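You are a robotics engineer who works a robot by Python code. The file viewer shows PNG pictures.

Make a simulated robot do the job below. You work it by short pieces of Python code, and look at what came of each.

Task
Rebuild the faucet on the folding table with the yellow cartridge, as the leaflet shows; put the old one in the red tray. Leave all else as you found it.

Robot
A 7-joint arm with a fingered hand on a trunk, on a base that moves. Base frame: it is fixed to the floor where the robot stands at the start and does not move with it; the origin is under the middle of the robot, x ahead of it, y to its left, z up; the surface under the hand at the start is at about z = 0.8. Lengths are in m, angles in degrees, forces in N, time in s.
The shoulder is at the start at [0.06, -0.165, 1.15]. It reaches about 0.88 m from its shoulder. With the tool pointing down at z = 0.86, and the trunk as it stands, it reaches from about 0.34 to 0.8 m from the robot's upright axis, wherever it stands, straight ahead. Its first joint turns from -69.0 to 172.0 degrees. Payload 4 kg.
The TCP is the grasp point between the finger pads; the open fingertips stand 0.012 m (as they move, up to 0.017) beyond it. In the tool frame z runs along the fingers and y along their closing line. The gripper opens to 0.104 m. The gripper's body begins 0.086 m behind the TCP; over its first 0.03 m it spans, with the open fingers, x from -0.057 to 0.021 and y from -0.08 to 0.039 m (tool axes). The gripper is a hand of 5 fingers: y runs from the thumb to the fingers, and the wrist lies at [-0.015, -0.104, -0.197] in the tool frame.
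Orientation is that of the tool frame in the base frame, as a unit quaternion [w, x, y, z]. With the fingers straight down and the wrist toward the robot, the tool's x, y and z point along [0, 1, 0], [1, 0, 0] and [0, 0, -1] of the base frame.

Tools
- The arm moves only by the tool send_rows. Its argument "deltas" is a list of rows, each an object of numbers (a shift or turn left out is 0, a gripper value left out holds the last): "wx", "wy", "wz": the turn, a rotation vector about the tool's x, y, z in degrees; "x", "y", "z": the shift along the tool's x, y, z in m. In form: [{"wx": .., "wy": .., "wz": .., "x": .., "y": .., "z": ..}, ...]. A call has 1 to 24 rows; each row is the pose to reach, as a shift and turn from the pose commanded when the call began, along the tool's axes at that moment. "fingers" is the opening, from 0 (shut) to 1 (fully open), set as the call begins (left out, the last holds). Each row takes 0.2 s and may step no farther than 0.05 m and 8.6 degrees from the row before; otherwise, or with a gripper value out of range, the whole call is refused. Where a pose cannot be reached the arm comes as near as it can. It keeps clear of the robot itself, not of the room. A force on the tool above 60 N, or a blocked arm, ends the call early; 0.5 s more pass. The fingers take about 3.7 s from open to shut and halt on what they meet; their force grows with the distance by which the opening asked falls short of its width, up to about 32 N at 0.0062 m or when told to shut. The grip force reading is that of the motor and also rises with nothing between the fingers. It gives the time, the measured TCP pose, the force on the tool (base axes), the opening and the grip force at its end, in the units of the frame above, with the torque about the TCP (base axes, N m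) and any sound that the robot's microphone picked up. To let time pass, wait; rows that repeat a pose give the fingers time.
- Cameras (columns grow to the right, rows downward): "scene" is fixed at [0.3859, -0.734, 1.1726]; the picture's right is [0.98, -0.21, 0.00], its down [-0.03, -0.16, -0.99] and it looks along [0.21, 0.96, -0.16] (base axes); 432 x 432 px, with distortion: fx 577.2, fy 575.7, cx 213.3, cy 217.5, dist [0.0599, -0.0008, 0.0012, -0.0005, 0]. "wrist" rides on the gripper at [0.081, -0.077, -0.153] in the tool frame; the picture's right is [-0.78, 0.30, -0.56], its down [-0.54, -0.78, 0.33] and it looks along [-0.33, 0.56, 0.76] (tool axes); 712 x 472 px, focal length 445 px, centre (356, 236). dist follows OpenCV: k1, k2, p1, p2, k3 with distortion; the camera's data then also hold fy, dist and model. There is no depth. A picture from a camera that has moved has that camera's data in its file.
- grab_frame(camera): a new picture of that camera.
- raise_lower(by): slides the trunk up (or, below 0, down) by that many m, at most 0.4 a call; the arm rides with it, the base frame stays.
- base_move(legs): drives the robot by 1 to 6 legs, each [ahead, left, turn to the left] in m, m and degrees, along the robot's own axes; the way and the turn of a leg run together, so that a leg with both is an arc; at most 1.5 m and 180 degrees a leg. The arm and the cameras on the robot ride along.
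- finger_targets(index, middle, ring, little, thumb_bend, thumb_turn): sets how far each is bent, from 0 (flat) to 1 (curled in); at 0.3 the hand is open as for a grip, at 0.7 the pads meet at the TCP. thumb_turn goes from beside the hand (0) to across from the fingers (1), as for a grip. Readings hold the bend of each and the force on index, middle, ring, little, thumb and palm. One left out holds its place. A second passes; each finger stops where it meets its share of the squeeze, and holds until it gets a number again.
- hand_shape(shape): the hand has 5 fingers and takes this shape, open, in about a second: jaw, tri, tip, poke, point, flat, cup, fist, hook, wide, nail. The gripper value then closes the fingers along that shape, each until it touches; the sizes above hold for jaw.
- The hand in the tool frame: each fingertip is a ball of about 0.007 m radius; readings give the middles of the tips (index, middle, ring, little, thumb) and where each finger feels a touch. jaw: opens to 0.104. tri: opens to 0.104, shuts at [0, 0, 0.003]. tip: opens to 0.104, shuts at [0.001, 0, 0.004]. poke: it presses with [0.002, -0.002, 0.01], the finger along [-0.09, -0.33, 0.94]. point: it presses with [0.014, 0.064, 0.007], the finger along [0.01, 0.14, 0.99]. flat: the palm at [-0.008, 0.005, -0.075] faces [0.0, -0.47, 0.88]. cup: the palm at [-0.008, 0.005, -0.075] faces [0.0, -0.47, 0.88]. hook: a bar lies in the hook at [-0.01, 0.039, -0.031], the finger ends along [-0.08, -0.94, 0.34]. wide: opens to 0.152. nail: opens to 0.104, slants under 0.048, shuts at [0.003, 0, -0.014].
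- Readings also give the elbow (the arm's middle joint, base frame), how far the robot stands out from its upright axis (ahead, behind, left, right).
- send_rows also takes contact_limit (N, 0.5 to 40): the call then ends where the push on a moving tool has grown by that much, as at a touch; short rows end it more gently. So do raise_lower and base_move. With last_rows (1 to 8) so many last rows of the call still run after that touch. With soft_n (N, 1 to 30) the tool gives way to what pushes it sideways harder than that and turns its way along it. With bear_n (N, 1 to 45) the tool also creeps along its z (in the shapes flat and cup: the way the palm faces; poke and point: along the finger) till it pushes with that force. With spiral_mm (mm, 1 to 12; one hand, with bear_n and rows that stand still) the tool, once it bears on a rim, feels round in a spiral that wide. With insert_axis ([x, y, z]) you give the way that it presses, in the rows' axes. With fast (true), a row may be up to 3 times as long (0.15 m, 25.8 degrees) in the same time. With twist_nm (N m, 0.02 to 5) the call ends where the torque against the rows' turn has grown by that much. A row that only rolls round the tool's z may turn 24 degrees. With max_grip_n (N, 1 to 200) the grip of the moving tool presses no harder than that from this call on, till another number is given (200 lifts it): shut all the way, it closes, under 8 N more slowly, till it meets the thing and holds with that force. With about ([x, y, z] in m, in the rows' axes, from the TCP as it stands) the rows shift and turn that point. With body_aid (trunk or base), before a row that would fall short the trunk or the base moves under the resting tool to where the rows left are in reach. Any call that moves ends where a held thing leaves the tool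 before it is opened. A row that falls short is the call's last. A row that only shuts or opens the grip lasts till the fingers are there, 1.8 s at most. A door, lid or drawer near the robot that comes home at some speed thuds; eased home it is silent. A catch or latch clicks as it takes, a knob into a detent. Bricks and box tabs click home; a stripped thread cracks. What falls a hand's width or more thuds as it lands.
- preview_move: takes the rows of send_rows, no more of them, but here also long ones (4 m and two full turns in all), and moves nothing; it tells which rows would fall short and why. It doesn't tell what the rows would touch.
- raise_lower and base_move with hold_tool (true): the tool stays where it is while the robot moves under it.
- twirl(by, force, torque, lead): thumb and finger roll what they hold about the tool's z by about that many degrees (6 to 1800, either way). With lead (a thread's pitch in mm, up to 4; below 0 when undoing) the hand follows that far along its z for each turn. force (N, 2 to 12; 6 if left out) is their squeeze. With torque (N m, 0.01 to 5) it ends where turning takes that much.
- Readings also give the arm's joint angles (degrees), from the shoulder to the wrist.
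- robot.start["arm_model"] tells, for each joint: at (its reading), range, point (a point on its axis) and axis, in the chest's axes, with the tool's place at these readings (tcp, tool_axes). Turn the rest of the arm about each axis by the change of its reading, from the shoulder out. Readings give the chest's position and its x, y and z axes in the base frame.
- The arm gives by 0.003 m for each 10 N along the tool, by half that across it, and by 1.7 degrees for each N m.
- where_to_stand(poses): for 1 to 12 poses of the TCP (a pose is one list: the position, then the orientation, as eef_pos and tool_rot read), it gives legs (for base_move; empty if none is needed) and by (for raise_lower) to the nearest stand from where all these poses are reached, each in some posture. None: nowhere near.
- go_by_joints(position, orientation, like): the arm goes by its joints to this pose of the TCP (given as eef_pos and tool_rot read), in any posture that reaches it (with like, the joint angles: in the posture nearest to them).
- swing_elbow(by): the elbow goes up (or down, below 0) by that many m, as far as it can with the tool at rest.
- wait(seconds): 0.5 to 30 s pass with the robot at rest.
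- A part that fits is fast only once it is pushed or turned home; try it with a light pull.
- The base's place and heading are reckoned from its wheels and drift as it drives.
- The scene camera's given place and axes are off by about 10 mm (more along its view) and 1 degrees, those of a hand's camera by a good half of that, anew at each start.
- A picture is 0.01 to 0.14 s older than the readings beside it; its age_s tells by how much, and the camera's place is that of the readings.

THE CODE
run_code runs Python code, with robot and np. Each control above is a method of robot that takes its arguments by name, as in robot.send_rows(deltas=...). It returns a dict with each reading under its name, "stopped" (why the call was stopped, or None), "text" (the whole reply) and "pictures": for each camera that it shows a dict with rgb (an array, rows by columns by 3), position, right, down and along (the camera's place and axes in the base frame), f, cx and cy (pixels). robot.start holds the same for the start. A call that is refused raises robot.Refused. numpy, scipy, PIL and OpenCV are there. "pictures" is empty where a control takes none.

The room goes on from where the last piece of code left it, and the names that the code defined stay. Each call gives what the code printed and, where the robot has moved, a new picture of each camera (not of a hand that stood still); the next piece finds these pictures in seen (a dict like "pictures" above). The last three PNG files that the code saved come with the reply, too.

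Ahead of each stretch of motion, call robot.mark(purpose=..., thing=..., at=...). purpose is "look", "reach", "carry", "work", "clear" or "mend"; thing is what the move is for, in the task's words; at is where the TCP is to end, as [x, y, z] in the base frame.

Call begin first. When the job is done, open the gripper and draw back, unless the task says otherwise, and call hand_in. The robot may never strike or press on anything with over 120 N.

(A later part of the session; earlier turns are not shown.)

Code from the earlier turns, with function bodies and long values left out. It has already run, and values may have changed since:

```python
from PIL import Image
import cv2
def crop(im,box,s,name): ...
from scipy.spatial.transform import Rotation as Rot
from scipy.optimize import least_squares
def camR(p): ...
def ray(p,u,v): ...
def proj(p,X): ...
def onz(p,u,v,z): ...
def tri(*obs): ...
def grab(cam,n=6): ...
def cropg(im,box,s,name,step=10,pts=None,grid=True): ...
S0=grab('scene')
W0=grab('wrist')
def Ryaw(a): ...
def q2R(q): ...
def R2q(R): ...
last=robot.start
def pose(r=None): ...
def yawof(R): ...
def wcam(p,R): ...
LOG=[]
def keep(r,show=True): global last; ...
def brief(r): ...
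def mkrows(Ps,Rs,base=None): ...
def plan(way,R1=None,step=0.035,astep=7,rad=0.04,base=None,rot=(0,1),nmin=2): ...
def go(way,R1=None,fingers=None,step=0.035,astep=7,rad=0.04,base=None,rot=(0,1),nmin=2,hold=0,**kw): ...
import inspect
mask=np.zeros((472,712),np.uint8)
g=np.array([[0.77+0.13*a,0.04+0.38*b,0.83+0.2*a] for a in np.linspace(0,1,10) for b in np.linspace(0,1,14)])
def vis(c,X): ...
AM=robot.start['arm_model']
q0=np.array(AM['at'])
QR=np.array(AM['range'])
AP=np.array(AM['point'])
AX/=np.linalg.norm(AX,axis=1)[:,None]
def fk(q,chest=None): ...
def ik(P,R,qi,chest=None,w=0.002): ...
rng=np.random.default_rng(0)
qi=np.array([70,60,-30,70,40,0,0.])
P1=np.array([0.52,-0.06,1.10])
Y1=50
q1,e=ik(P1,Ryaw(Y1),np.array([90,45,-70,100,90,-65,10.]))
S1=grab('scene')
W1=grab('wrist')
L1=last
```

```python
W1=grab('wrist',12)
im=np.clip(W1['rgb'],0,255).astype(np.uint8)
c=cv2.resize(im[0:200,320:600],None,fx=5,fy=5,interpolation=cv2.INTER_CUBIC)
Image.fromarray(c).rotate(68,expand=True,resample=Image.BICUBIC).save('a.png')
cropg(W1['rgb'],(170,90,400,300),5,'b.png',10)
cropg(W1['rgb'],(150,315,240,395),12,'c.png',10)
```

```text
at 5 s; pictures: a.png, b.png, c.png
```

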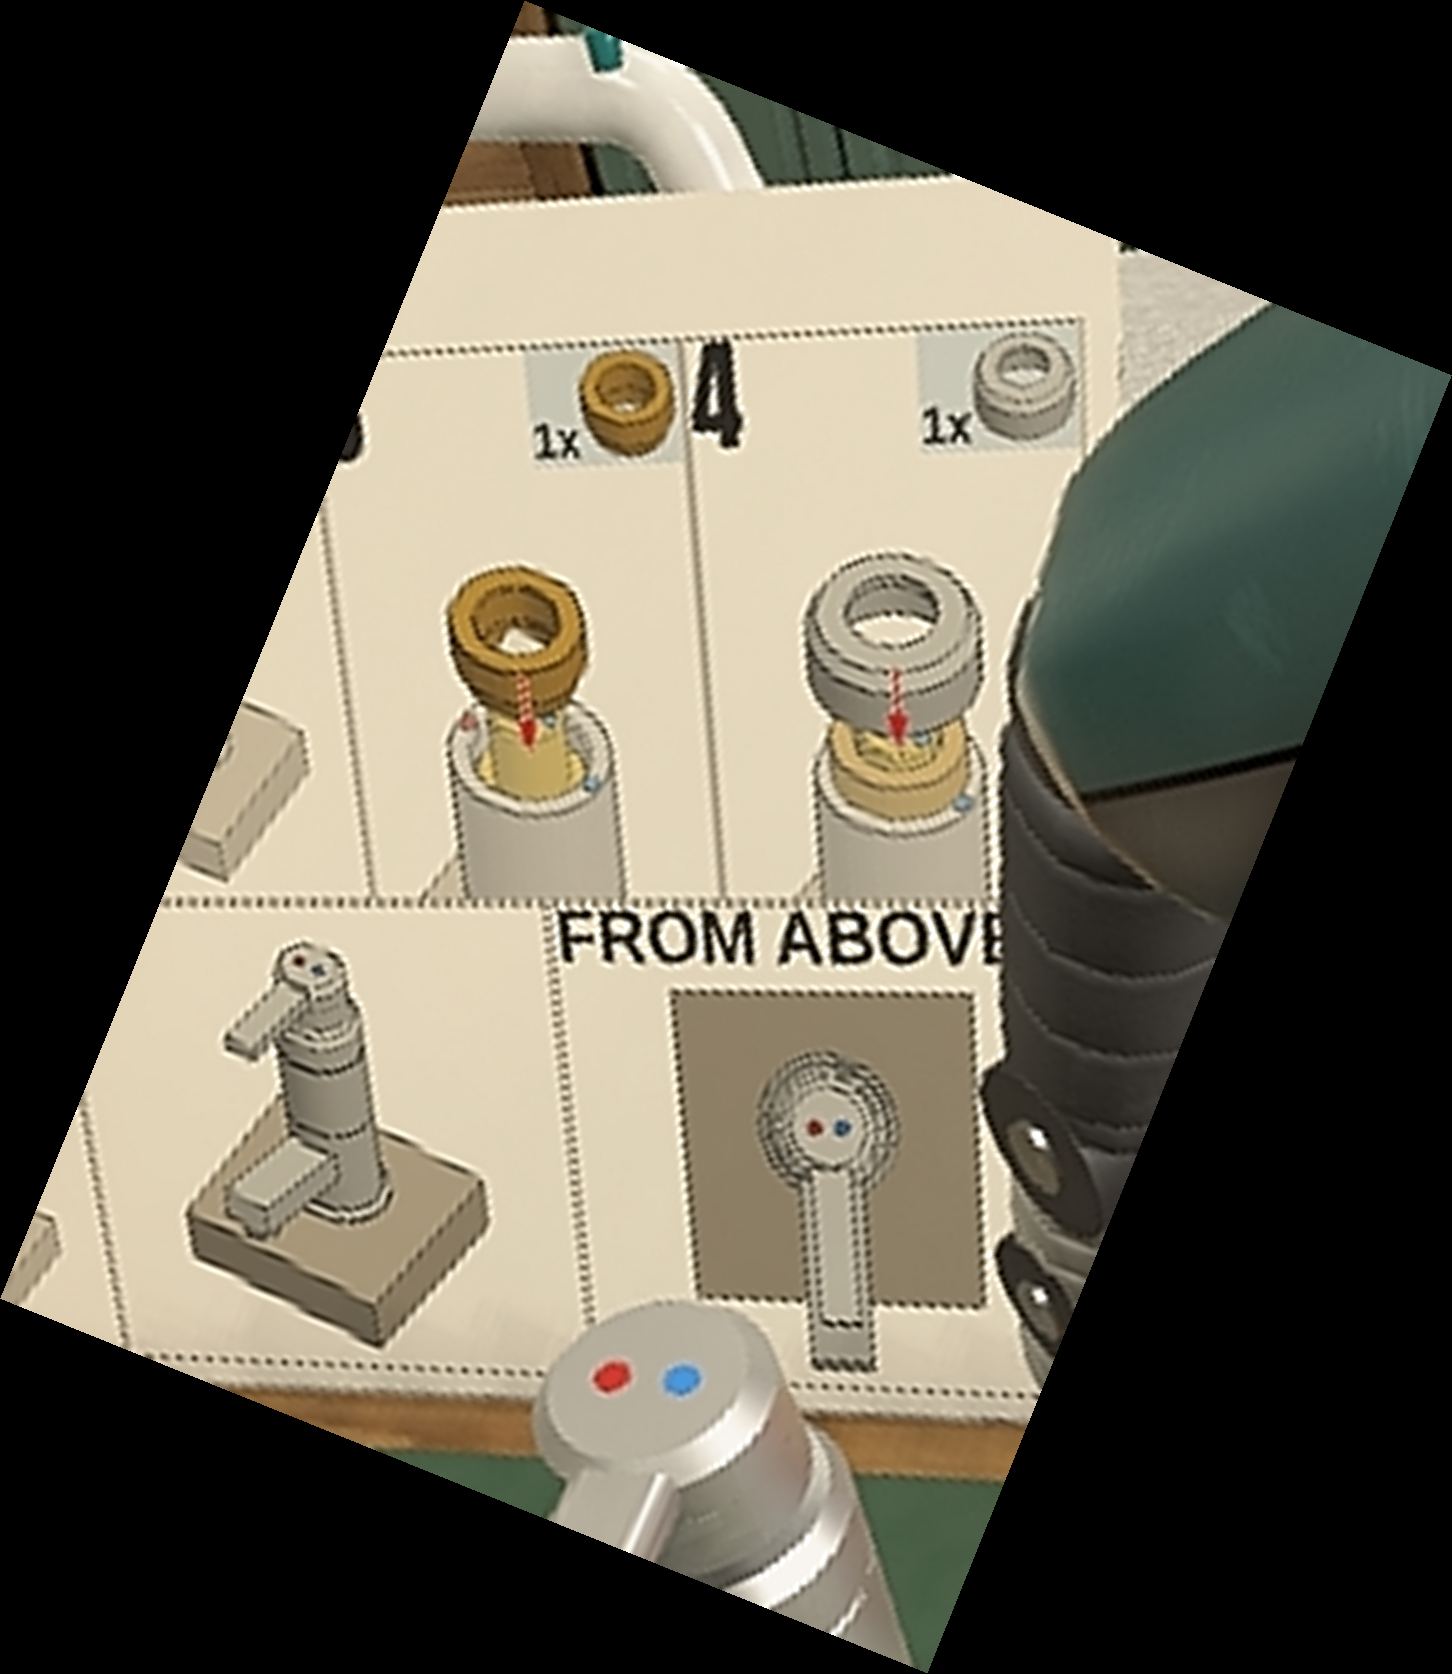

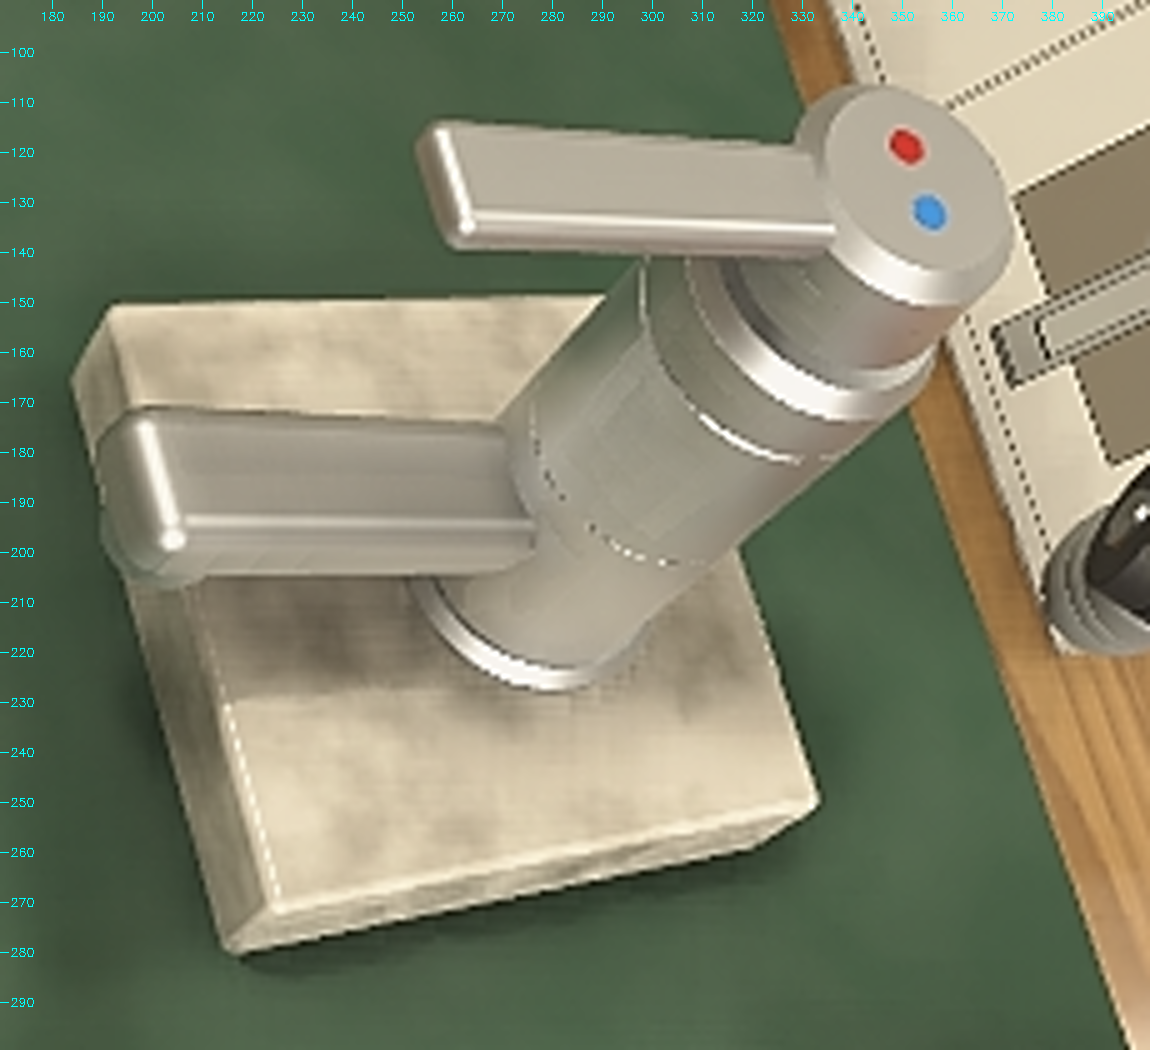

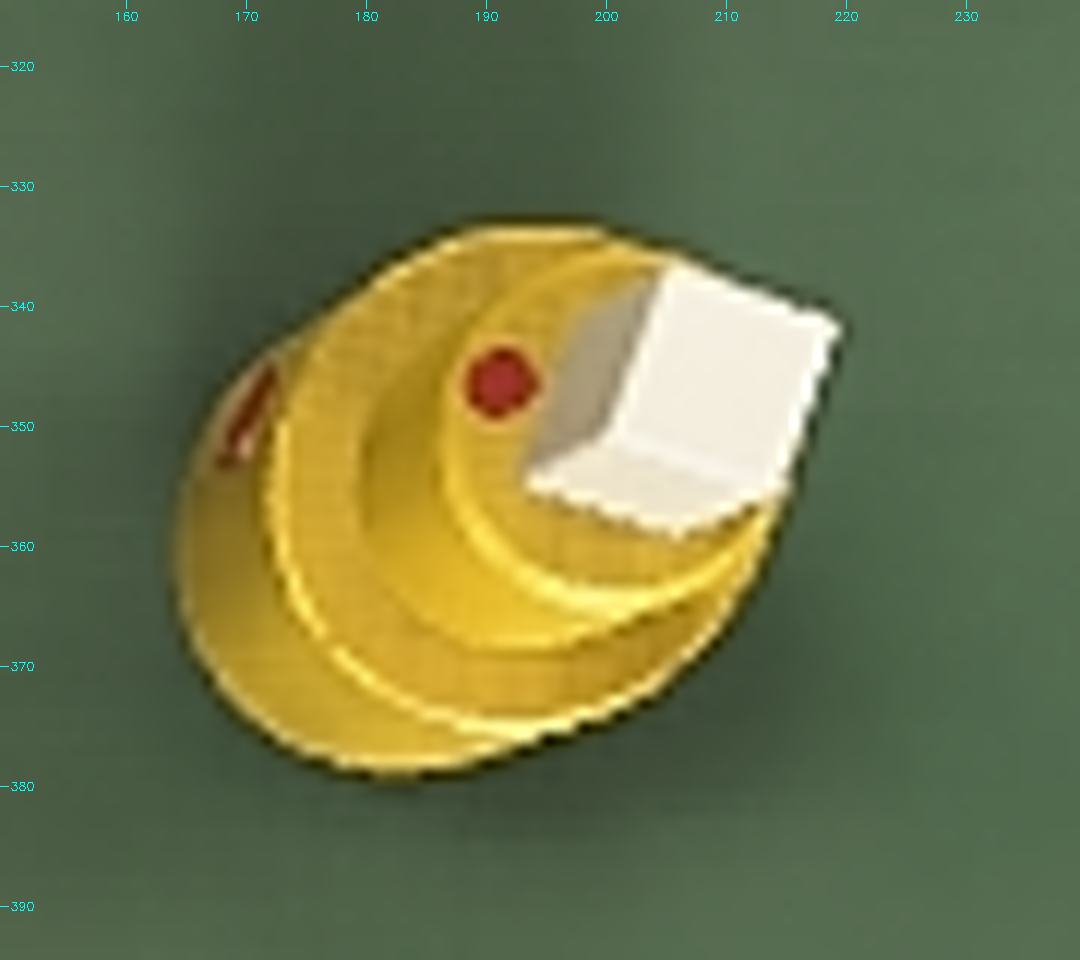

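```python
def tipsW(r):
    p,R=pose(r); return np.array(r['fingertips'])@R.T+p
cropg(S1['rgb'],(150,140,270,270),9,'a.png',10,pts=proj(S1,tipsW(L1)))
cropg(S1['rgb'],(170,295,300,420),9,'b.png',10)
cropg(W1['rgb'],(290,0,620,420),3,'c.png',20)
print(proj(S1,tipsW(L1)))
p_,R_=pose(L1); print(R_.T@camR(W1),R_.T@(W1['position']-p_))
```

```text
[[219.8053 183.7783]
 [232.046  185.5032]
 [244.1508 182.9959]
 [254.6127 168.7804]
 [176.4535 192.5616]]
[[-0.7776 -0.5324 -0.3345]
 [ 0.2929 -0.7775  0.5565]
 [-0.5564  0.3348  0.7605]] [ 0.0819 -0.0766 -0.1529]
at 5 s; pictures: a.png, b.png, c.png
```

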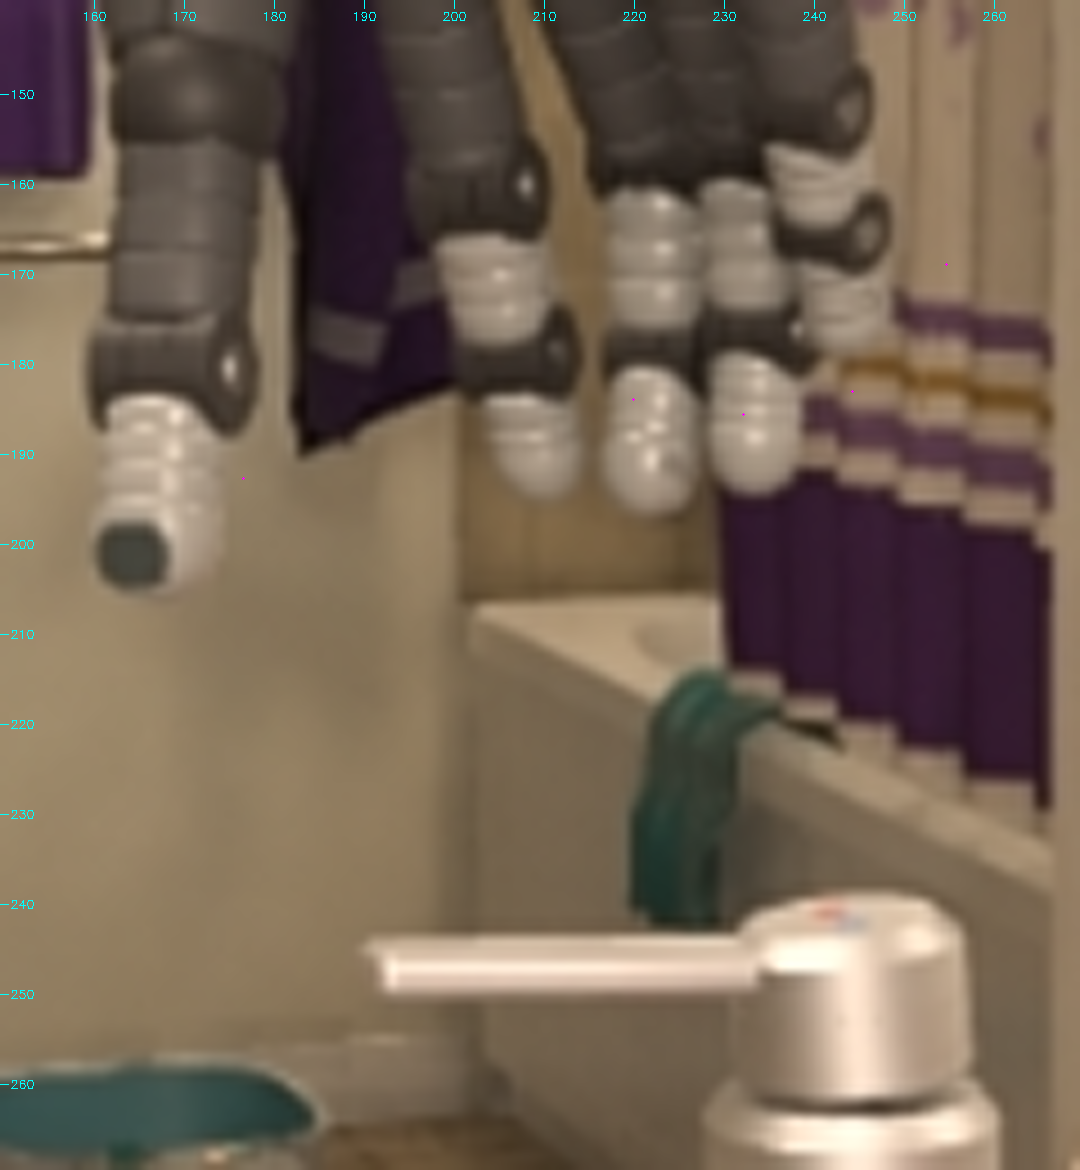

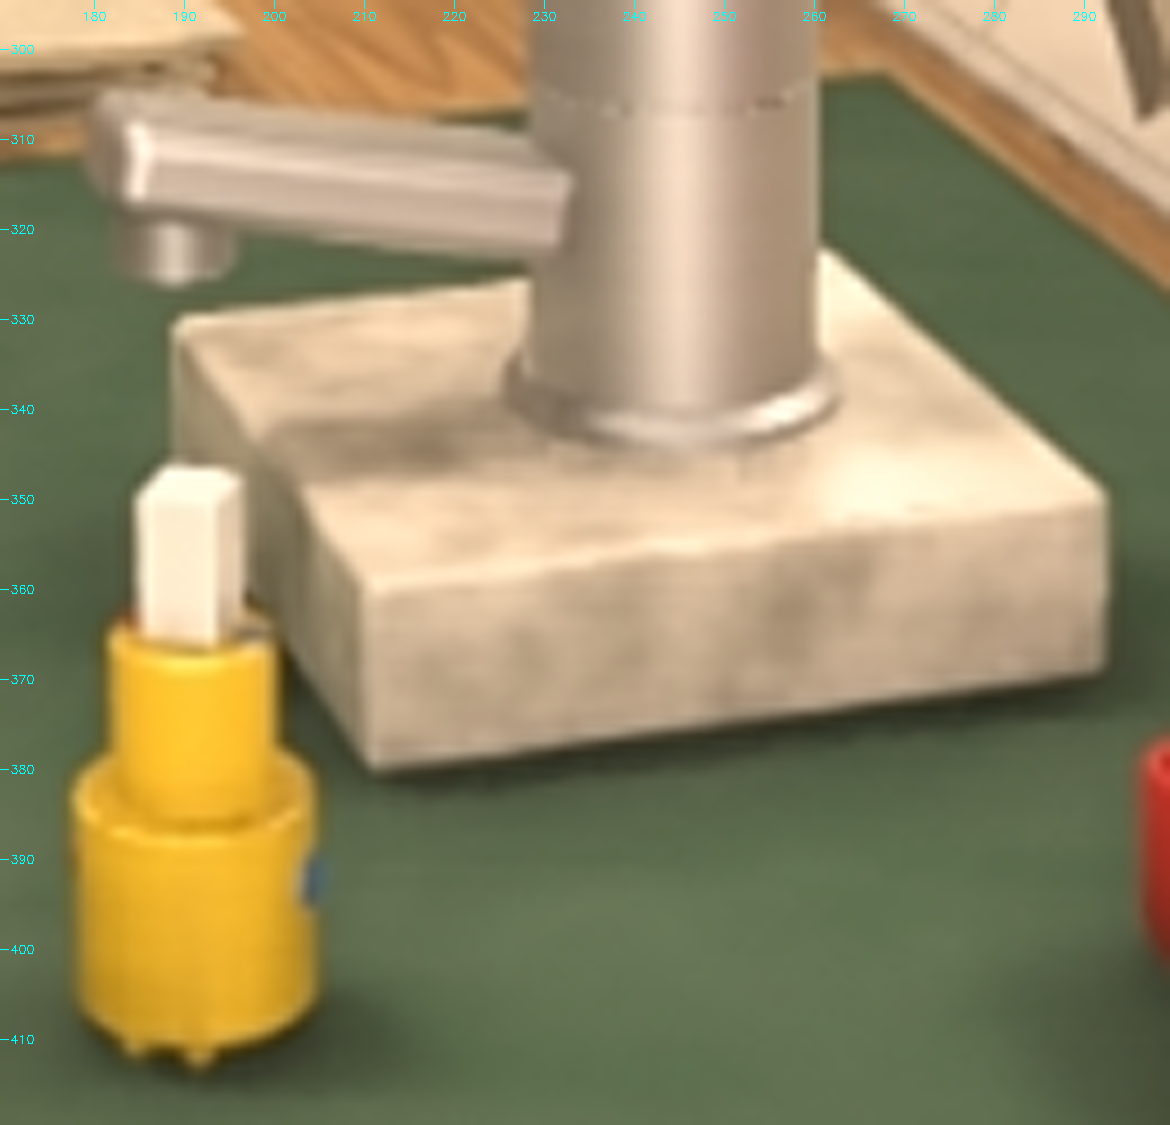

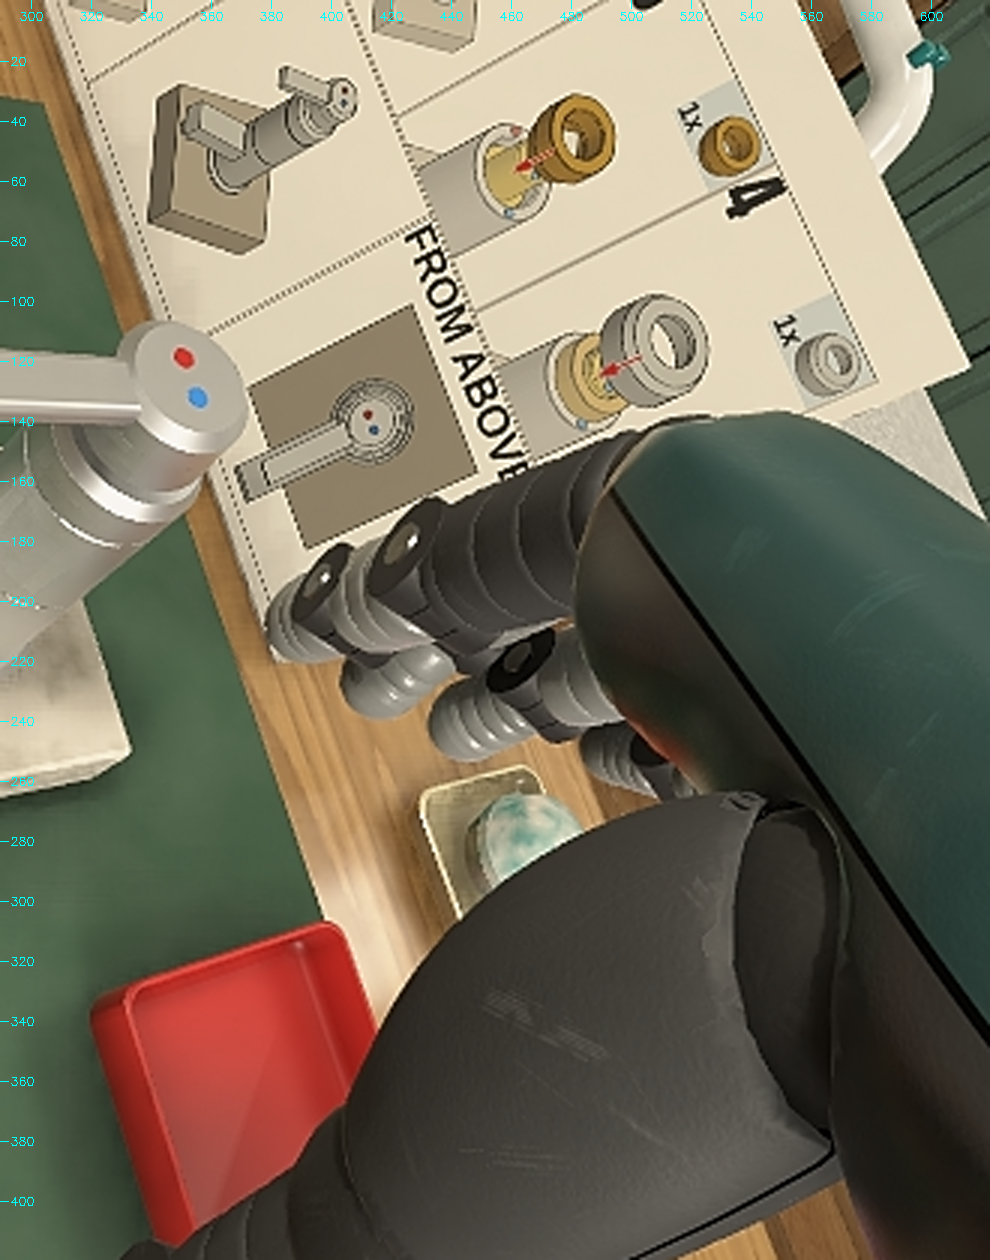

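```python
CAL=np.zeros(12)
def cor(p,cal=None):
    cal=CAL if cal is None else cal
    c=cal[:6] if 'dist' in p else cal[6:]
    M=camR(p); M2=M@Rot.from_rotvec(c[:3]).as_matrix()
    q=dict(p); q['position']=np.array(p['position'])+M@c[3:]; q['right'],q['down'],q['along']=M2.T; return q
PT={'ldr':[(S1,241.7,241.1,.5),(W1,350.8,118.8,.5)],'ldb':[(S1,244,242.2,.6),(W1,355.3,132,.5)],
'mnlt':[(S1,210.5,359,.8),(W1,224.5,272,1)],'mnlb':[(S1,211,380.3,.7),(W1,215,280.5,1)],
'mnrt':[(S1,292.5,349.5,.7),(W1,333.5,250,.8),(W0,51,22.5,1)],'mnrb':[(S1,292.3,369,.7),(W1,320,259,1),(W0,50.5,44,1)],
'mflt':[(S1,189,330,.7),(W1,191.5,150.3,.8)],'matfr':[(S1,268,302.7,.6),(W1,304,34,.8)],
'lf1':[(S1,346.3,275.2,.5),(W1,427,101,.7)],'lf2':[(S1,370.5,287.3,.5),(W1,448.5,156,.7)],'lf3':[(S1,347.2,330.5,.5),(W1,391,183,.7)],'lf4':[(S1,425.7,209.8,.7),(W1,582,127,.8)],
'stem':[(S1,190.8,348.2,.5),(W1,209.9,345.8,.5)],
'tfl':[(S1,297.5,378,1),(W1,331,331,1.5),(W0,118.5,96,1.5)],'tfr':[(S1,365,369,1.5),(W1,402,308,1.5),(W0,169,39.5,1.5)],
'bd':[(S1,197.5,364.8,.7),(W0,12.5,176.5,.7)]}
KN=[]
t1=tipsW(L1);t0=tipsW(robot.start)
for i,uv in enumerate([(209.5,190.2),(221.8,191.8),(233.2,189.6),(243.5,174.8),(167.2,199.3)]): KN.append((S1,t1[i],*uv,.8))
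for i,uv in [(4,(97.5,206)),(2,(240.3,203.3)),(3,(241.5,182))]: KN.append((S0,t0[i],*uv,1.2))
for i,uv in [(0,(391.5,206.5)),(1,(416,225.5)),(2,(445.3,239.3)),(4,(316.5,468))]:
    KN.append((W1,t1[i],*uv,2 if i<4 else 4)); KN.append((W0,t0[i],*uv,2 if i<4 else 4))
def BA(verbose=True):
    global CAL,X3
    names=list(PT); x0=np.r_[CAL,np.concatenate([tri(*[(cor(o[0]),o[1],o[2]) for o in PT[n]])[0] for n in names])]
    sig=np.array([.015]*3+[.008,.008,.015]+[.009]*3+[.005,.005,.008])
    def f(x):
        cal=x[:12]; cache={}
        def C(p):
            if id(p) not in cache: cache[id(p)]=cor(p,cal)
            return cache[id(p)]
        r=[cal/sig]
        for i,n in enumerate(names):
            for p,u,v,s in PT[n]: r.append((proj(C(p),x[12+3*i:15+3*i])-(u,v))/s)
        for p,X,u,v,s in KN: r.append((proj(C(p),X)-(u,v))/s)
        return np.concatenate(r)
    s=least_squares(f,x0,loss='soft_l1',f_scale=1.5,x_scale=0.01); CAL=s.x[:12]; X3={n:s.x[12+3*i:15+3*i] for i,n in enumerate(names)}
    sd=np.sqrt(np.diag(np.linalg.inv(s.jac.T@s.jac)))
    print('cal',CAL,'\nsd',sd[:12],'rms',np.sqrt(np.mean(s.fun**2)))
    if verbose:
        for i,n in enumerate(names): print(n,X3[n],sd[12+3*i:15+3*i],[tuple((proj(cor(p),X3[n])-(u,v)).round(1).tolist()) for p,u,v,_ in PT[n]])
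        print([tuple((proj(cor(p),X)-(u,v)).round(1).tolist()) for p,X,u,v,_ in KN])
BA()
```

```text
cal [ 0.0022  0.0184  0.0138 -0.001  -0.006  -0.0139  0.0038 -0.0088  0.0005 -0.003   0.0034  0.0022] 
sd [0.0028 0.0027 0.0043 0.0019 0.0018 0.0036 0.0067 0.0031 0.0024 0.0008 0.0016 0.001 ] rms 0.3740154066159096
ldr [0.6297 0.0995 1.0027] [0.0014 0.0018 0.0013] [(0.2, -0.2), (-0.2, 0.0)]
ldb [0.6296 0.0871 1.0034] [0.0014 0.0017 0.0013] [(0.2, -0.2), (-0.1, 0.0)]
mnlt [0.5599 0.0245 0.8478] [0.0016 0.0018 0.0023] [(-0.1, 0.0), (0.1, -0.0)]
mnlb [0.5606 0.0248 0.8155] [0.0017 0.002  0.0025] [(0.1, -0.0), (-0.2, 0.0)]
mnrt [0.6883 0.0321 0.8459] [0.0023 0.0024 0.0022] [(0.0, 0.1), (-0.2, 0.3), (0.0, -0.5)]
mnrb [0.6877 0.0314 0.8155] [0.0024 0.0025 0.0024] [(-0.1, 0.1), (-0.1, -0.1), (0.2, -0.1)]
mflt [0.5538 0.1533 0.8464] [0.0016 0.0029 0.0028] [(-0.0, 0.0), (0.0, -0.0)]
matfr [0.765  0.3684 0.8102] [0.0042 0.0078 0.0041] [(0.0, -0.0), (-0.1, 0.0)]
lf1 [0.8602 0.2054 0.9045] [0.0038 0.0047 0.0022] [(-0.1, 0.1), (0.1, -0.0)]
lf2 [0.8644 0.1233 0.9042] [0.0035 0.0038 0.002 ] [(0.1, -0.1), (-0.1, 0.0)]
lf3 [0.8207 0.1191 0.8325] [0.0035 0.0038 0.0024] [(-0.1, 0.1), (0.2, -0.0)]
lf4 [0.9413 0.0919 1.0385] [0.0036 0.0033 0.0017] [(-0.1, 0.2), (0.2, -0.1)]
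stem [ 0.5184 -0.0427  0.8944] [0.001  0.0009 0.0016] [(-0.0, 0.0), (0.0, -0.0)]
tfl [ 0.6622 -0.0528  0.8416] [0.0023 0.002  0.0023] [(-0.1, -0.0), (0.9, -0.8), (-0.0, 1.1)]
tfr [ 0.7645 -0.0483  0.8419] [0.0033 0.0026 0.0028] [(0.2, -0.3), (-0.6, -0.1), (0.3, -0.0)]
bd [ 0.5258 -0.0484  0.8734] [0.0012 0.0012 0.002 ] [(0.0, -0.0), (-0.0, 0.0)]
[(-0.1, -0.0), (-0.3, -0.0), (0.1, -0.4), (-0.2, 0.4), (-0.0, 0.9), (-0.8, -0.4), (-0.5, -0.9), (1.3, 0.3), (-0.9, 0.4), (1.1, 0.3), (-1.2, -0.6), (0.9, -0.5), (-0.9, 0.4), (1.3, 0.6), (1.0, -1.1), (2.4, 0.3)]
at 5 s; pictures: none, as the robot has not moved
```

```python
FA=np.array([0.6297,0.0933])
def circ(c,z,r,n=60): 
    a=np.linspace(0,2*np.pi,n,endpoint=False); return np.c_[c[0]+r*np.cos(a),c[1]+r*np.sin(a),np.full(n,z)]
def sil(p,c,u,v):
    # lateral offset and height of a scene pixel in the upright plane through c that faces the camera
    o,r=ray(cor(p),u,v); d=np.array([c[0]-o[0],c[1]-o[1],0]); D=np.linalg.norm(d); d/=D
    X=o+r*D/(r@d); return round(float((X-[c[0],c[1],0])@np.array([d[1],-d[0],0])),4),round(float(X[2]),4)
for n,uv in {'hubTL':(231.3,244),'hubTR':(256.5,244),'hubBL':(230.8,258.5),'hubBR':(257.5,258.5),'capL':(227.8,265),'capR':(260.6,265),'seamL':(228,275),'seamR':(260.6,275),'midL':(228,303),'bodyR':(260.5,320)}.items(): print(n,sil(S1,FA,*uv))
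CA=X3['stem'][:2]
for n,uv in {'neckL':(181.5,365.5),'neckR':(200,365.5),'bodyTL':(177.5,383),'bodyTR':(204.5,383),'bodyBL':(178,405),'bodyBR':(205,405)}.items(): print(n,sil(S1,CA,*uv))
M=np.vstack([circ(FA,1.003,0.016),circ(FA,0.999,0.0188),circ(FA,0.9765,0.020),circ(FA,0.967,0.0245),circ(FA,0.951,0.0245),circ(FA,0.906,0.0245),circ(FA,0.847,0.028)])
cropg(W1['rgb'],(230,90,400,240),7,'a.png',10,pts=proj(cor(W1),M))
cropg(S1['rgb'],(200,230,290,350),9,'b.png',10,pts=proj(cor(S1),M))
st=[onz(cor(W1),*uv,0.8944) for uv in [(205,336),(219.3,341.3),(214.7,355.3),(200.5,350.7)]]
for i in range(4):
    d=st[(i+1)%4]-st[i]; print(np.linalg.norm(d),np.degrees(np.arctan2(d[1],d[0])))
d=onz(cor(W1),191.2,346.3,0.8734)[:2]-CA; print('red dot',d,np.degrees(np.arctan2(d[1],d[0])))
print('lever end',onz(cor(W1),256,114,1.0),onz(cor(W1),262.5,136,1.0))
```

```text
hubTL (-0.0182, 0.999)
hubTR (0.0206, 0.999)
hubBL (-0.0192, 0.976)
hubBR (0.0222, 0.9761)
capL (-0.0239, 0.9656)
capR (0.027, 0.9658)
seamL (-0.0237, 0.9496)
seamR (0.027, 0.9498)
midL (-0.024, 0.9043)
bodyR (0.0269, 0.877)
neckL (-0.0124, 0.8713)
neckR (0.0116, 0.8705)
bodyTL (-0.0181, 0.8475)
bodyTR (0.0172, 0.8463)
bodyBL (-0.018, 0.8171)
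bodyBR (0.0175, 0.8158)
0.011905545857953224 -33.06126712819646
0.011152602949978897 -120.45348000753843
0.011464463714975219 148.51050833232603
0.011495072370264346 61.69342894593422
red dot [-0.0079  0.0046] 149.67968609887825
lever end [0.548  0.0985 1.    ] [0.5487 0.0812 1.    ]
at 5 s; pictures: a.png, b.png
```

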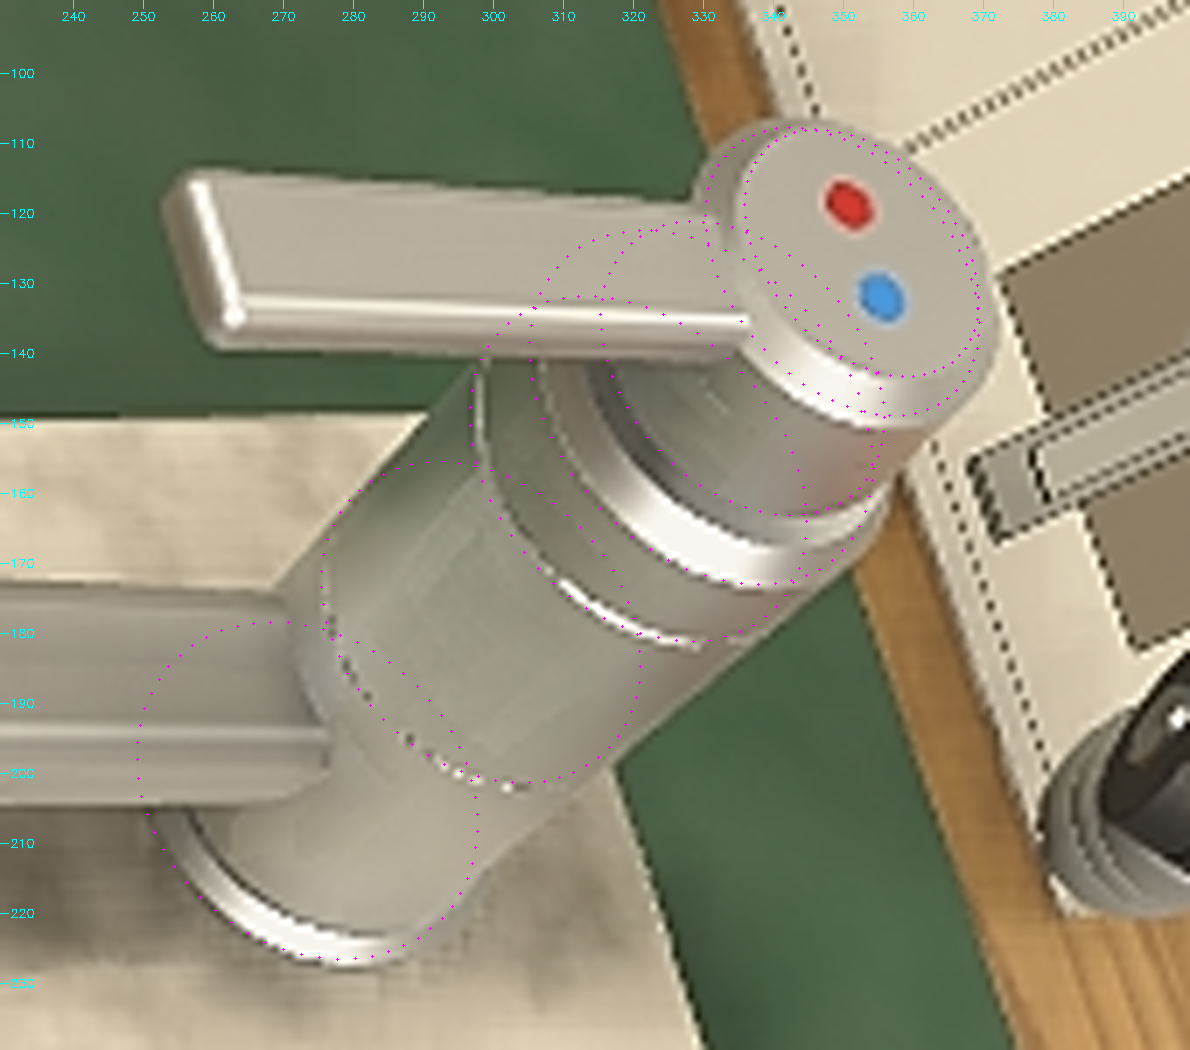

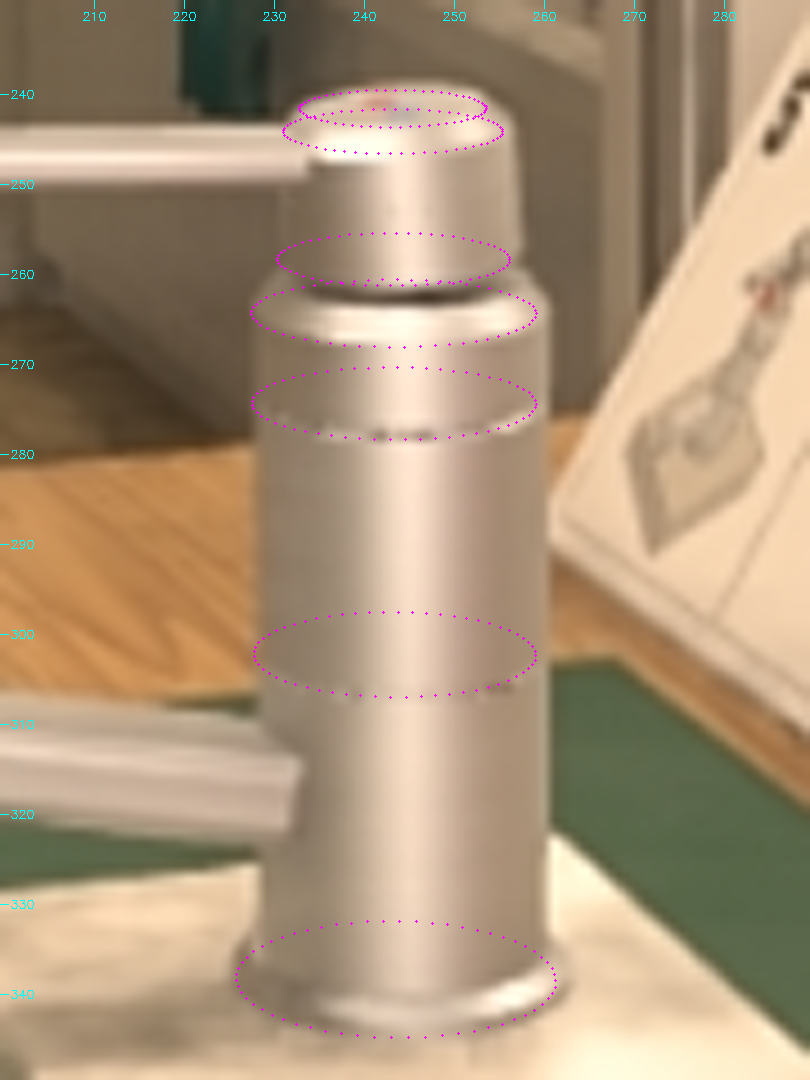

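```python
FA=np.array([0.6307,0.0932]); ZM=0.815
YL=75
RL=Ryaw(YL)
def tcp_for(c,z,R,off=(-0.002,0)):
    # TCP place that puts the axis c at tool-frame offset off
    return np.array([c[0],c[1],z])-R@np.array([off[0],off[1],0])
Pg=tcp_for(FA,0.990,RL)
robot.mark(purpose='reach',thing='faucet lever',at=Pg.tolist())
keep(robot.hand_shape(shape='tri')); print(last['fingertips'])
Pa=Pg+[0,0,0.035]
Ps,Rs=plan([Pa+[0,0,0.04],Pa],RL,rad=0.05); print(robot.preview_move(deltas=mkrows(Ps,Rs))['text'])
go([Pa+[0,0,0.04],Pa],RL,fingers=0.6,rad=0.05,step=0.03,rot=(0,0.85))
print(last['fingertips'],last['joint angles'],Pa)
S2=grab('scene');W2=grab('wrist');L2=last
def fmodel(c): return np.vstack([circ(c,1.003,0.016),circ(c,0.999,0.019),circ(c,0.9755,0.0205),circ(c,0.966,0.025),circ(c,0.950,0.025),circ(c,0.905,0.025)])
cropg(W2['rgb'],(180,200,480,472),4,'a.png',20,pts=proj(cor(W2),np.vstack([fmodel(FA),tipsW(L2)])))
cropg(S2['rgb'],(180,170,300,290),9,'b.png',10,pts=proj(cor(S2),tipsW(L2)))
```

```text
t 5.5 pos [ 0.5203 -0.0608  1.0997] yaw 50.0 tilt 0.1 F [-0.6, -0.6, 0.0] M [0.03, 0.02, 0.01] gap 0.1025 grip 0.0 ff [0.0, 0.1, 0.0, 0.1, 0.1, 0.0] stop: None
[[0.0094, 0.0581, 0.0038], [-0.0091, 0.0593, 0.0042], [-0.0248, -0.0077, -0.0515], [-0.0351, -0.0088, -0.0554], [0.0002, -0.0594, 0.0019]]
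every row is in reach
fingertips at the last pose, as now bent (base frame): [[0.635, 0.153, 1.022], [0.653, 0.149, 1.021], [0.651, 0.08, 1.076], [0.661, 0.076, 1.08], [0.613, 0.037, 1.023]]
t 8.0 pos [0.6292 0.0935 1.0243] yaw 74.9 tilt 0.1 F [0.0, -0.4, 0.4] M [0.03, -0.02, 0.01] gap 0.0619 grip 0.1 ff [0.0, 0.0, 0.0, 0.0, 0.0, 0.0] stop: None
    joints allow a turn about the tool's z of : [150.0, -40.0]
[[0.0089, 0.0377, 0.0045], [-0.0085, 0.0382, 0.0046], [-0.0249, -0.0078, -0.0557], [-0.036, -0.0079, -0.0629], [0.0002, -0.039, 0.0032]] [88.3, 14.5, -73.7, 64.9, 97.5, -70.2, -26.8] [0.6288 0.0937 1.025 ]
at 8 s; pictures: scene, wrist, a.png, b.png
```

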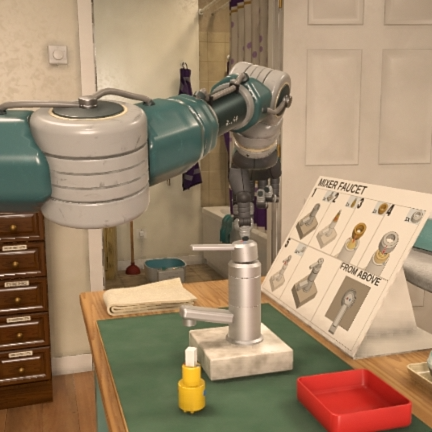

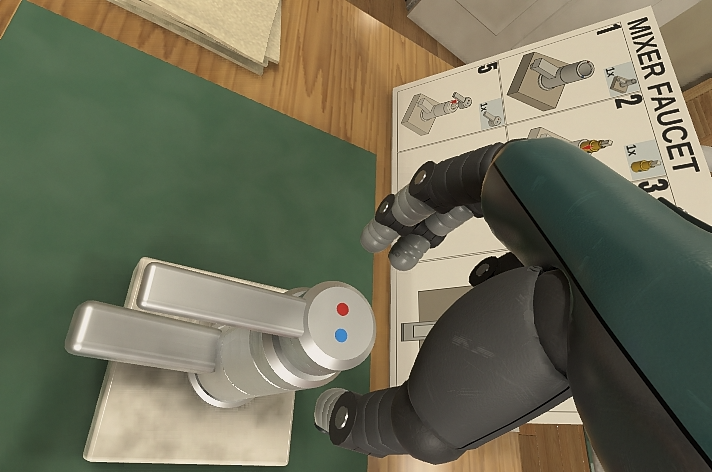

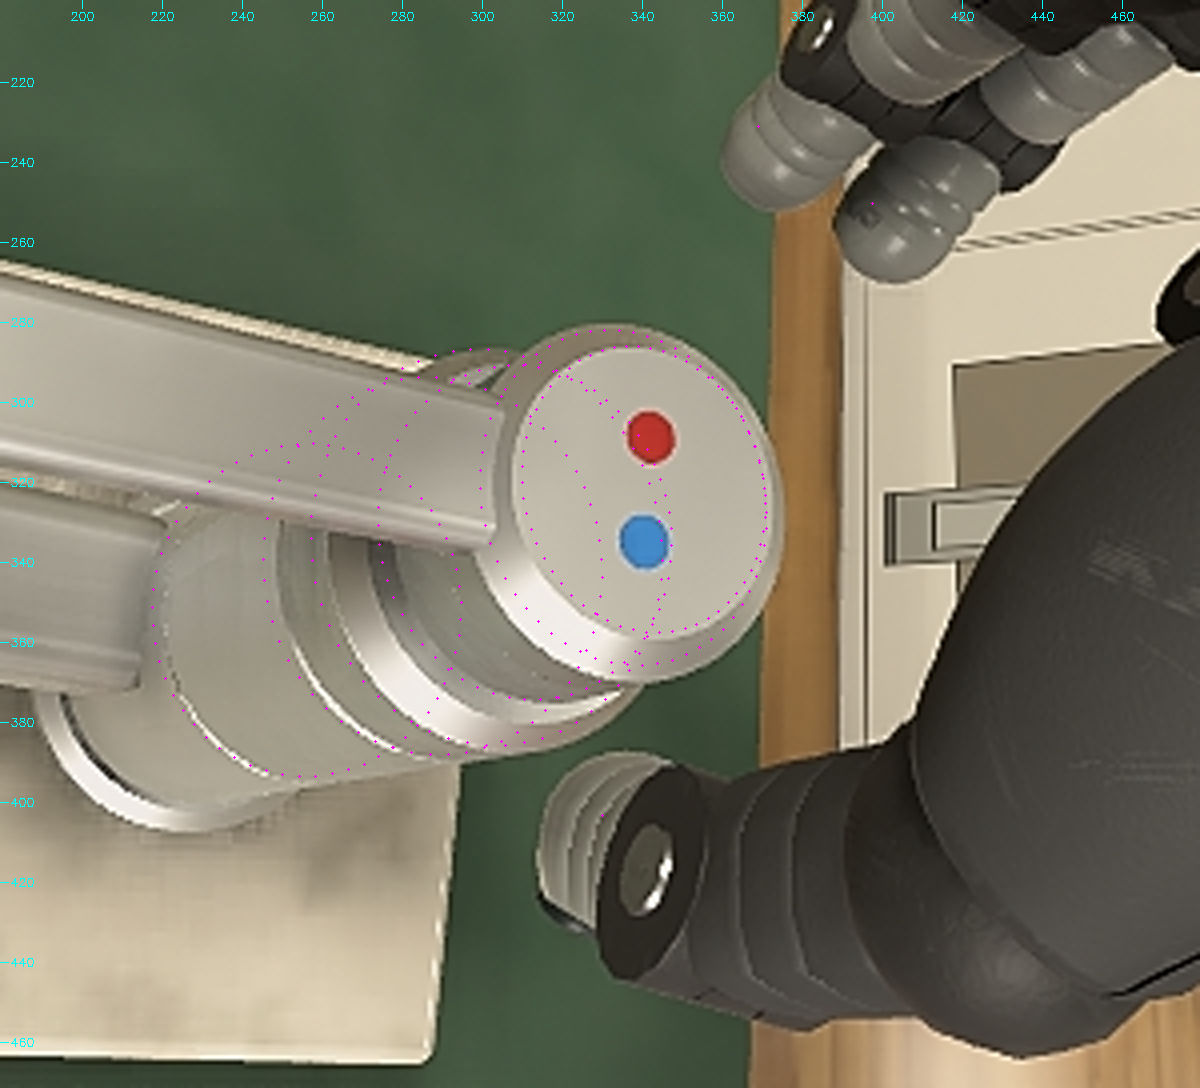

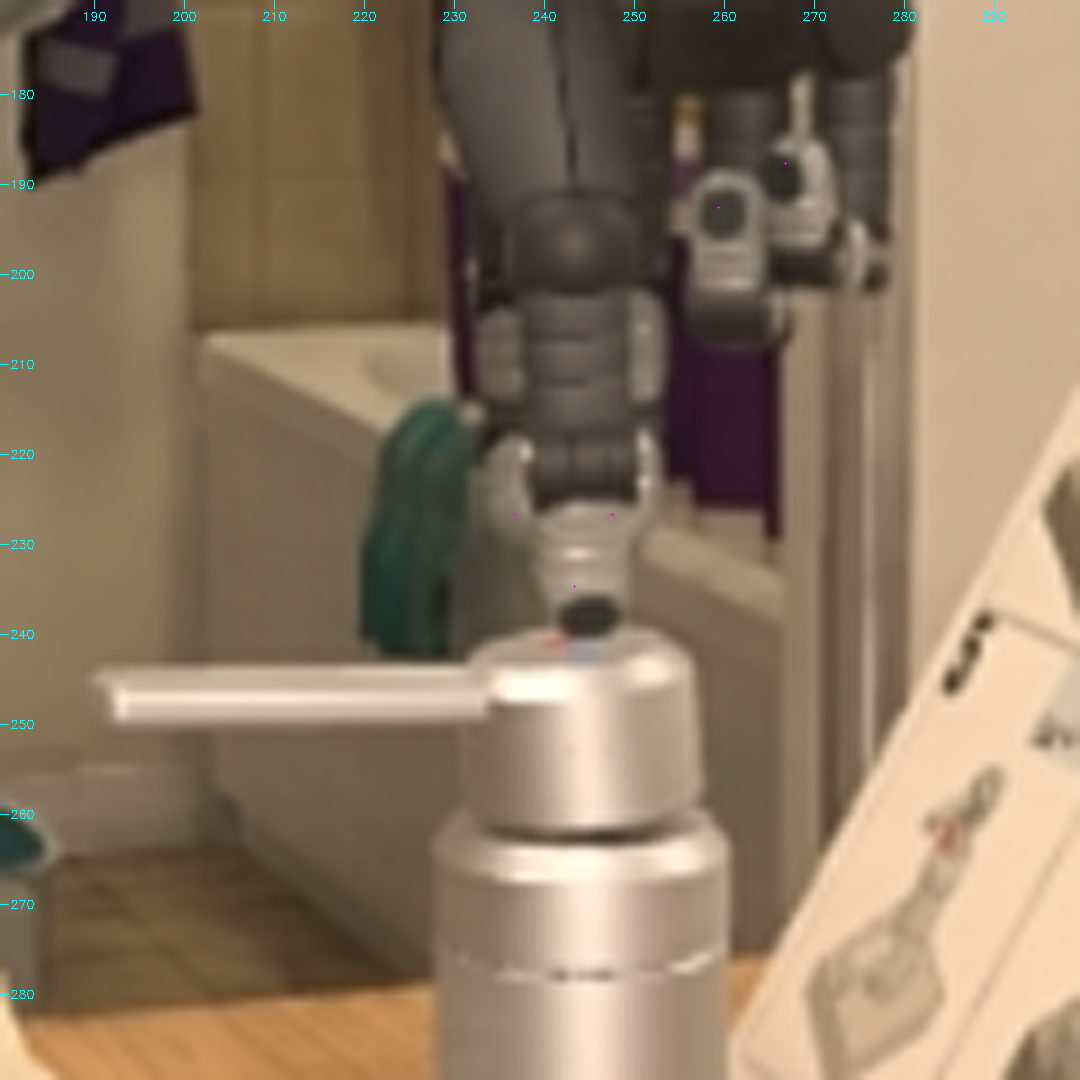

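```python
def blob(p,u,v,kind,w=12):
    u=int(u);v=int(v); a=p['rgb'][v-w:v+w+1,u-w:u+w+1].astype(float)
    m=(a[...,0]-a[...,1]*1.6 if kind=='r' else a[...,2]-a[...,0]); m=(m>(m.max()+np.median(m))/2)
    y,x=np.nonzero(m); return float(x.mean()+u-w),float(y.mean()+v-w)
print(blob(W2,342,309,'r'),blob(W2,340,335,'b'),blob(W1,351,119,'r',7),blob(W1,355,132,'b',7))
PT['ldr']=[PT['ldr'][0],(W1,*blob(W1,351,119,'r',7),.5),(W2,*blob(W2,342,309,'r'),.8)]
PT['ldb']=[PT['ldb'][0],(W1,*blob(W1,355,132,'b',7),.5),(W2,*blob(W2,340,335,'b'),.8)]
PT['mnrt'].append((W2,287,465,1.2)); PT['mnlt'].append((W2,85,461,1.5)); PT['mflt'].append((W2,142,257.5,1.5)); PT['matfr'].append((W2,376,153.5,1))
BA()
im=np.clip(W2['rgb'],0,255).astype(np.uint8)
c=cv2.resize(im[0:220,385:712],None,fx=4,fy=4,interpolation=cv2.INTER_CUBIC)
Image.fromarray(c).rotate(80,expand=True,resample=Image.BICUBIC).save('a.png')
```

```text
(342.3057851239669, 308.90909090909093) (340.6771653543307, 334.9685039370079) (350.75, 118.84375) (355.5, 132.0)
cal [ 0.0017  0.0206  0.0114 -0.0023 -0.0062 -0.0156  0.0001 -0.0055  0.0031 -0.0037  0.0025  0.0018] 
sd [0.0027 0.0024 0.0031 0.0017 0.0018 0.0029 0.0027 0.0019 0.0017 0.0006 0.0008 0.0009] rms 0.41475304667540097
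ldr [0.6304 0.099  1.0027] [0.0009 0.0007 0.0012] [(0.2, -0.3), (-0.1, 0.2), (-0.0, -0.2)]
ldb [0.6306 0.0868 1.0033] [0.0009 0.0007 0.0012] [(0.3, -0.2), (-0.1, -0.0), (-0.0, 0.0)]
mnlt [0.561  0.0244 0.847 ] [0.0009 0.0008 0.0016] [(0.0, 0.1), (0.3, -0.1), (-0.4, -0.1)]
mnlb [0.5616 0.0245 0.8147] [0.0011 0.0014 0.0019] [(0.0, -0.0), (-0.1, 0.0)]
mnrt [0.6894 0.0308 0.8458] [0.0012 0.0009 0.0016] [(0.1, 0.1), (0.1, 0.5), (-0.1, -0.7), (-0.5, -0.2)]
mnrb [0.6888 0.0301 0.8154] [0.0015 0.0013 0.002 ] [(-0.1, 0.1), (0.1, 0.2), (-0.0, -0.2)]
mflt [0.5553 0.1528 0.8457] [0.0009 0.0014 0.002 ] [(0.2, 0.0), (0.3, 0.4), (-0.8, -1.8)]
matfr [0.7671 0.3671 0.8102] [0.0023 0.0034 0.0031] [(0.3, -0.1), (-0.1, -0.1), (-0.3, 0.1)]
lf1 [0.8612 0.2034 0.905 ] [0.0023 0.0023 0.002 ] [(-0.0, 0.1), (0.1, -0.0)]
lf2 [0.8653 0.1214 0.9047] [0.0021 0.0019 0.0018] [(0.0, -0.1), (-0.1, 0.0)]
lf3 [0.8219 0.1174 0.8328] [0.002  0.0019 0.002 ] [(-0.1, 0.1), (0.2, -0.0)]
lf4 [0.9418 0.0898 1.0393] [0.0026 0.0018 0.0016] [(-0.1, 0.3), (0.3, -0.1)]
stem [ 0.5188 -0.0428  0.8937] [0.0007 0.0006 0.0012] [(-0.2, 0.1), (0.1, -0.0)]
tfl [ 0.663  -0.0539  0.8414] [0.0016 0.0013 0.002 ] [(-0.2, 0.0), (1.2, -0.7), (-0.1, 1.1)]
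tfr [ 0.7651 -0.0499  0.842 ] [0.0024 0.0015 0.0025] [(0.1, -0.1), (-0.4, 0.0), (0.2, -0.2)]
bd [ 0.5267 -0.0488  0.8729] [0.0008 0.0009 0.0016] [(0.2, -0.1), (-0.1, 0.1)]
[(-0.3, -0.1), (-0.6, -0.1), (-0.2, -0.4), (-0.4, 0.5), (0.0, 0.7), (-0.2, -0.6), (-0.3, -0.9), (1.6, 0.5), (-1.0, 0.6), (1.0, 0.5), (-1.4, -0.5), (0.7, -0.4), (-1.2, 0.4), (1.0, 0.6), (2.4, -0.8), (3.8, 0.6)]
at 8 s; pictures: a.png
```

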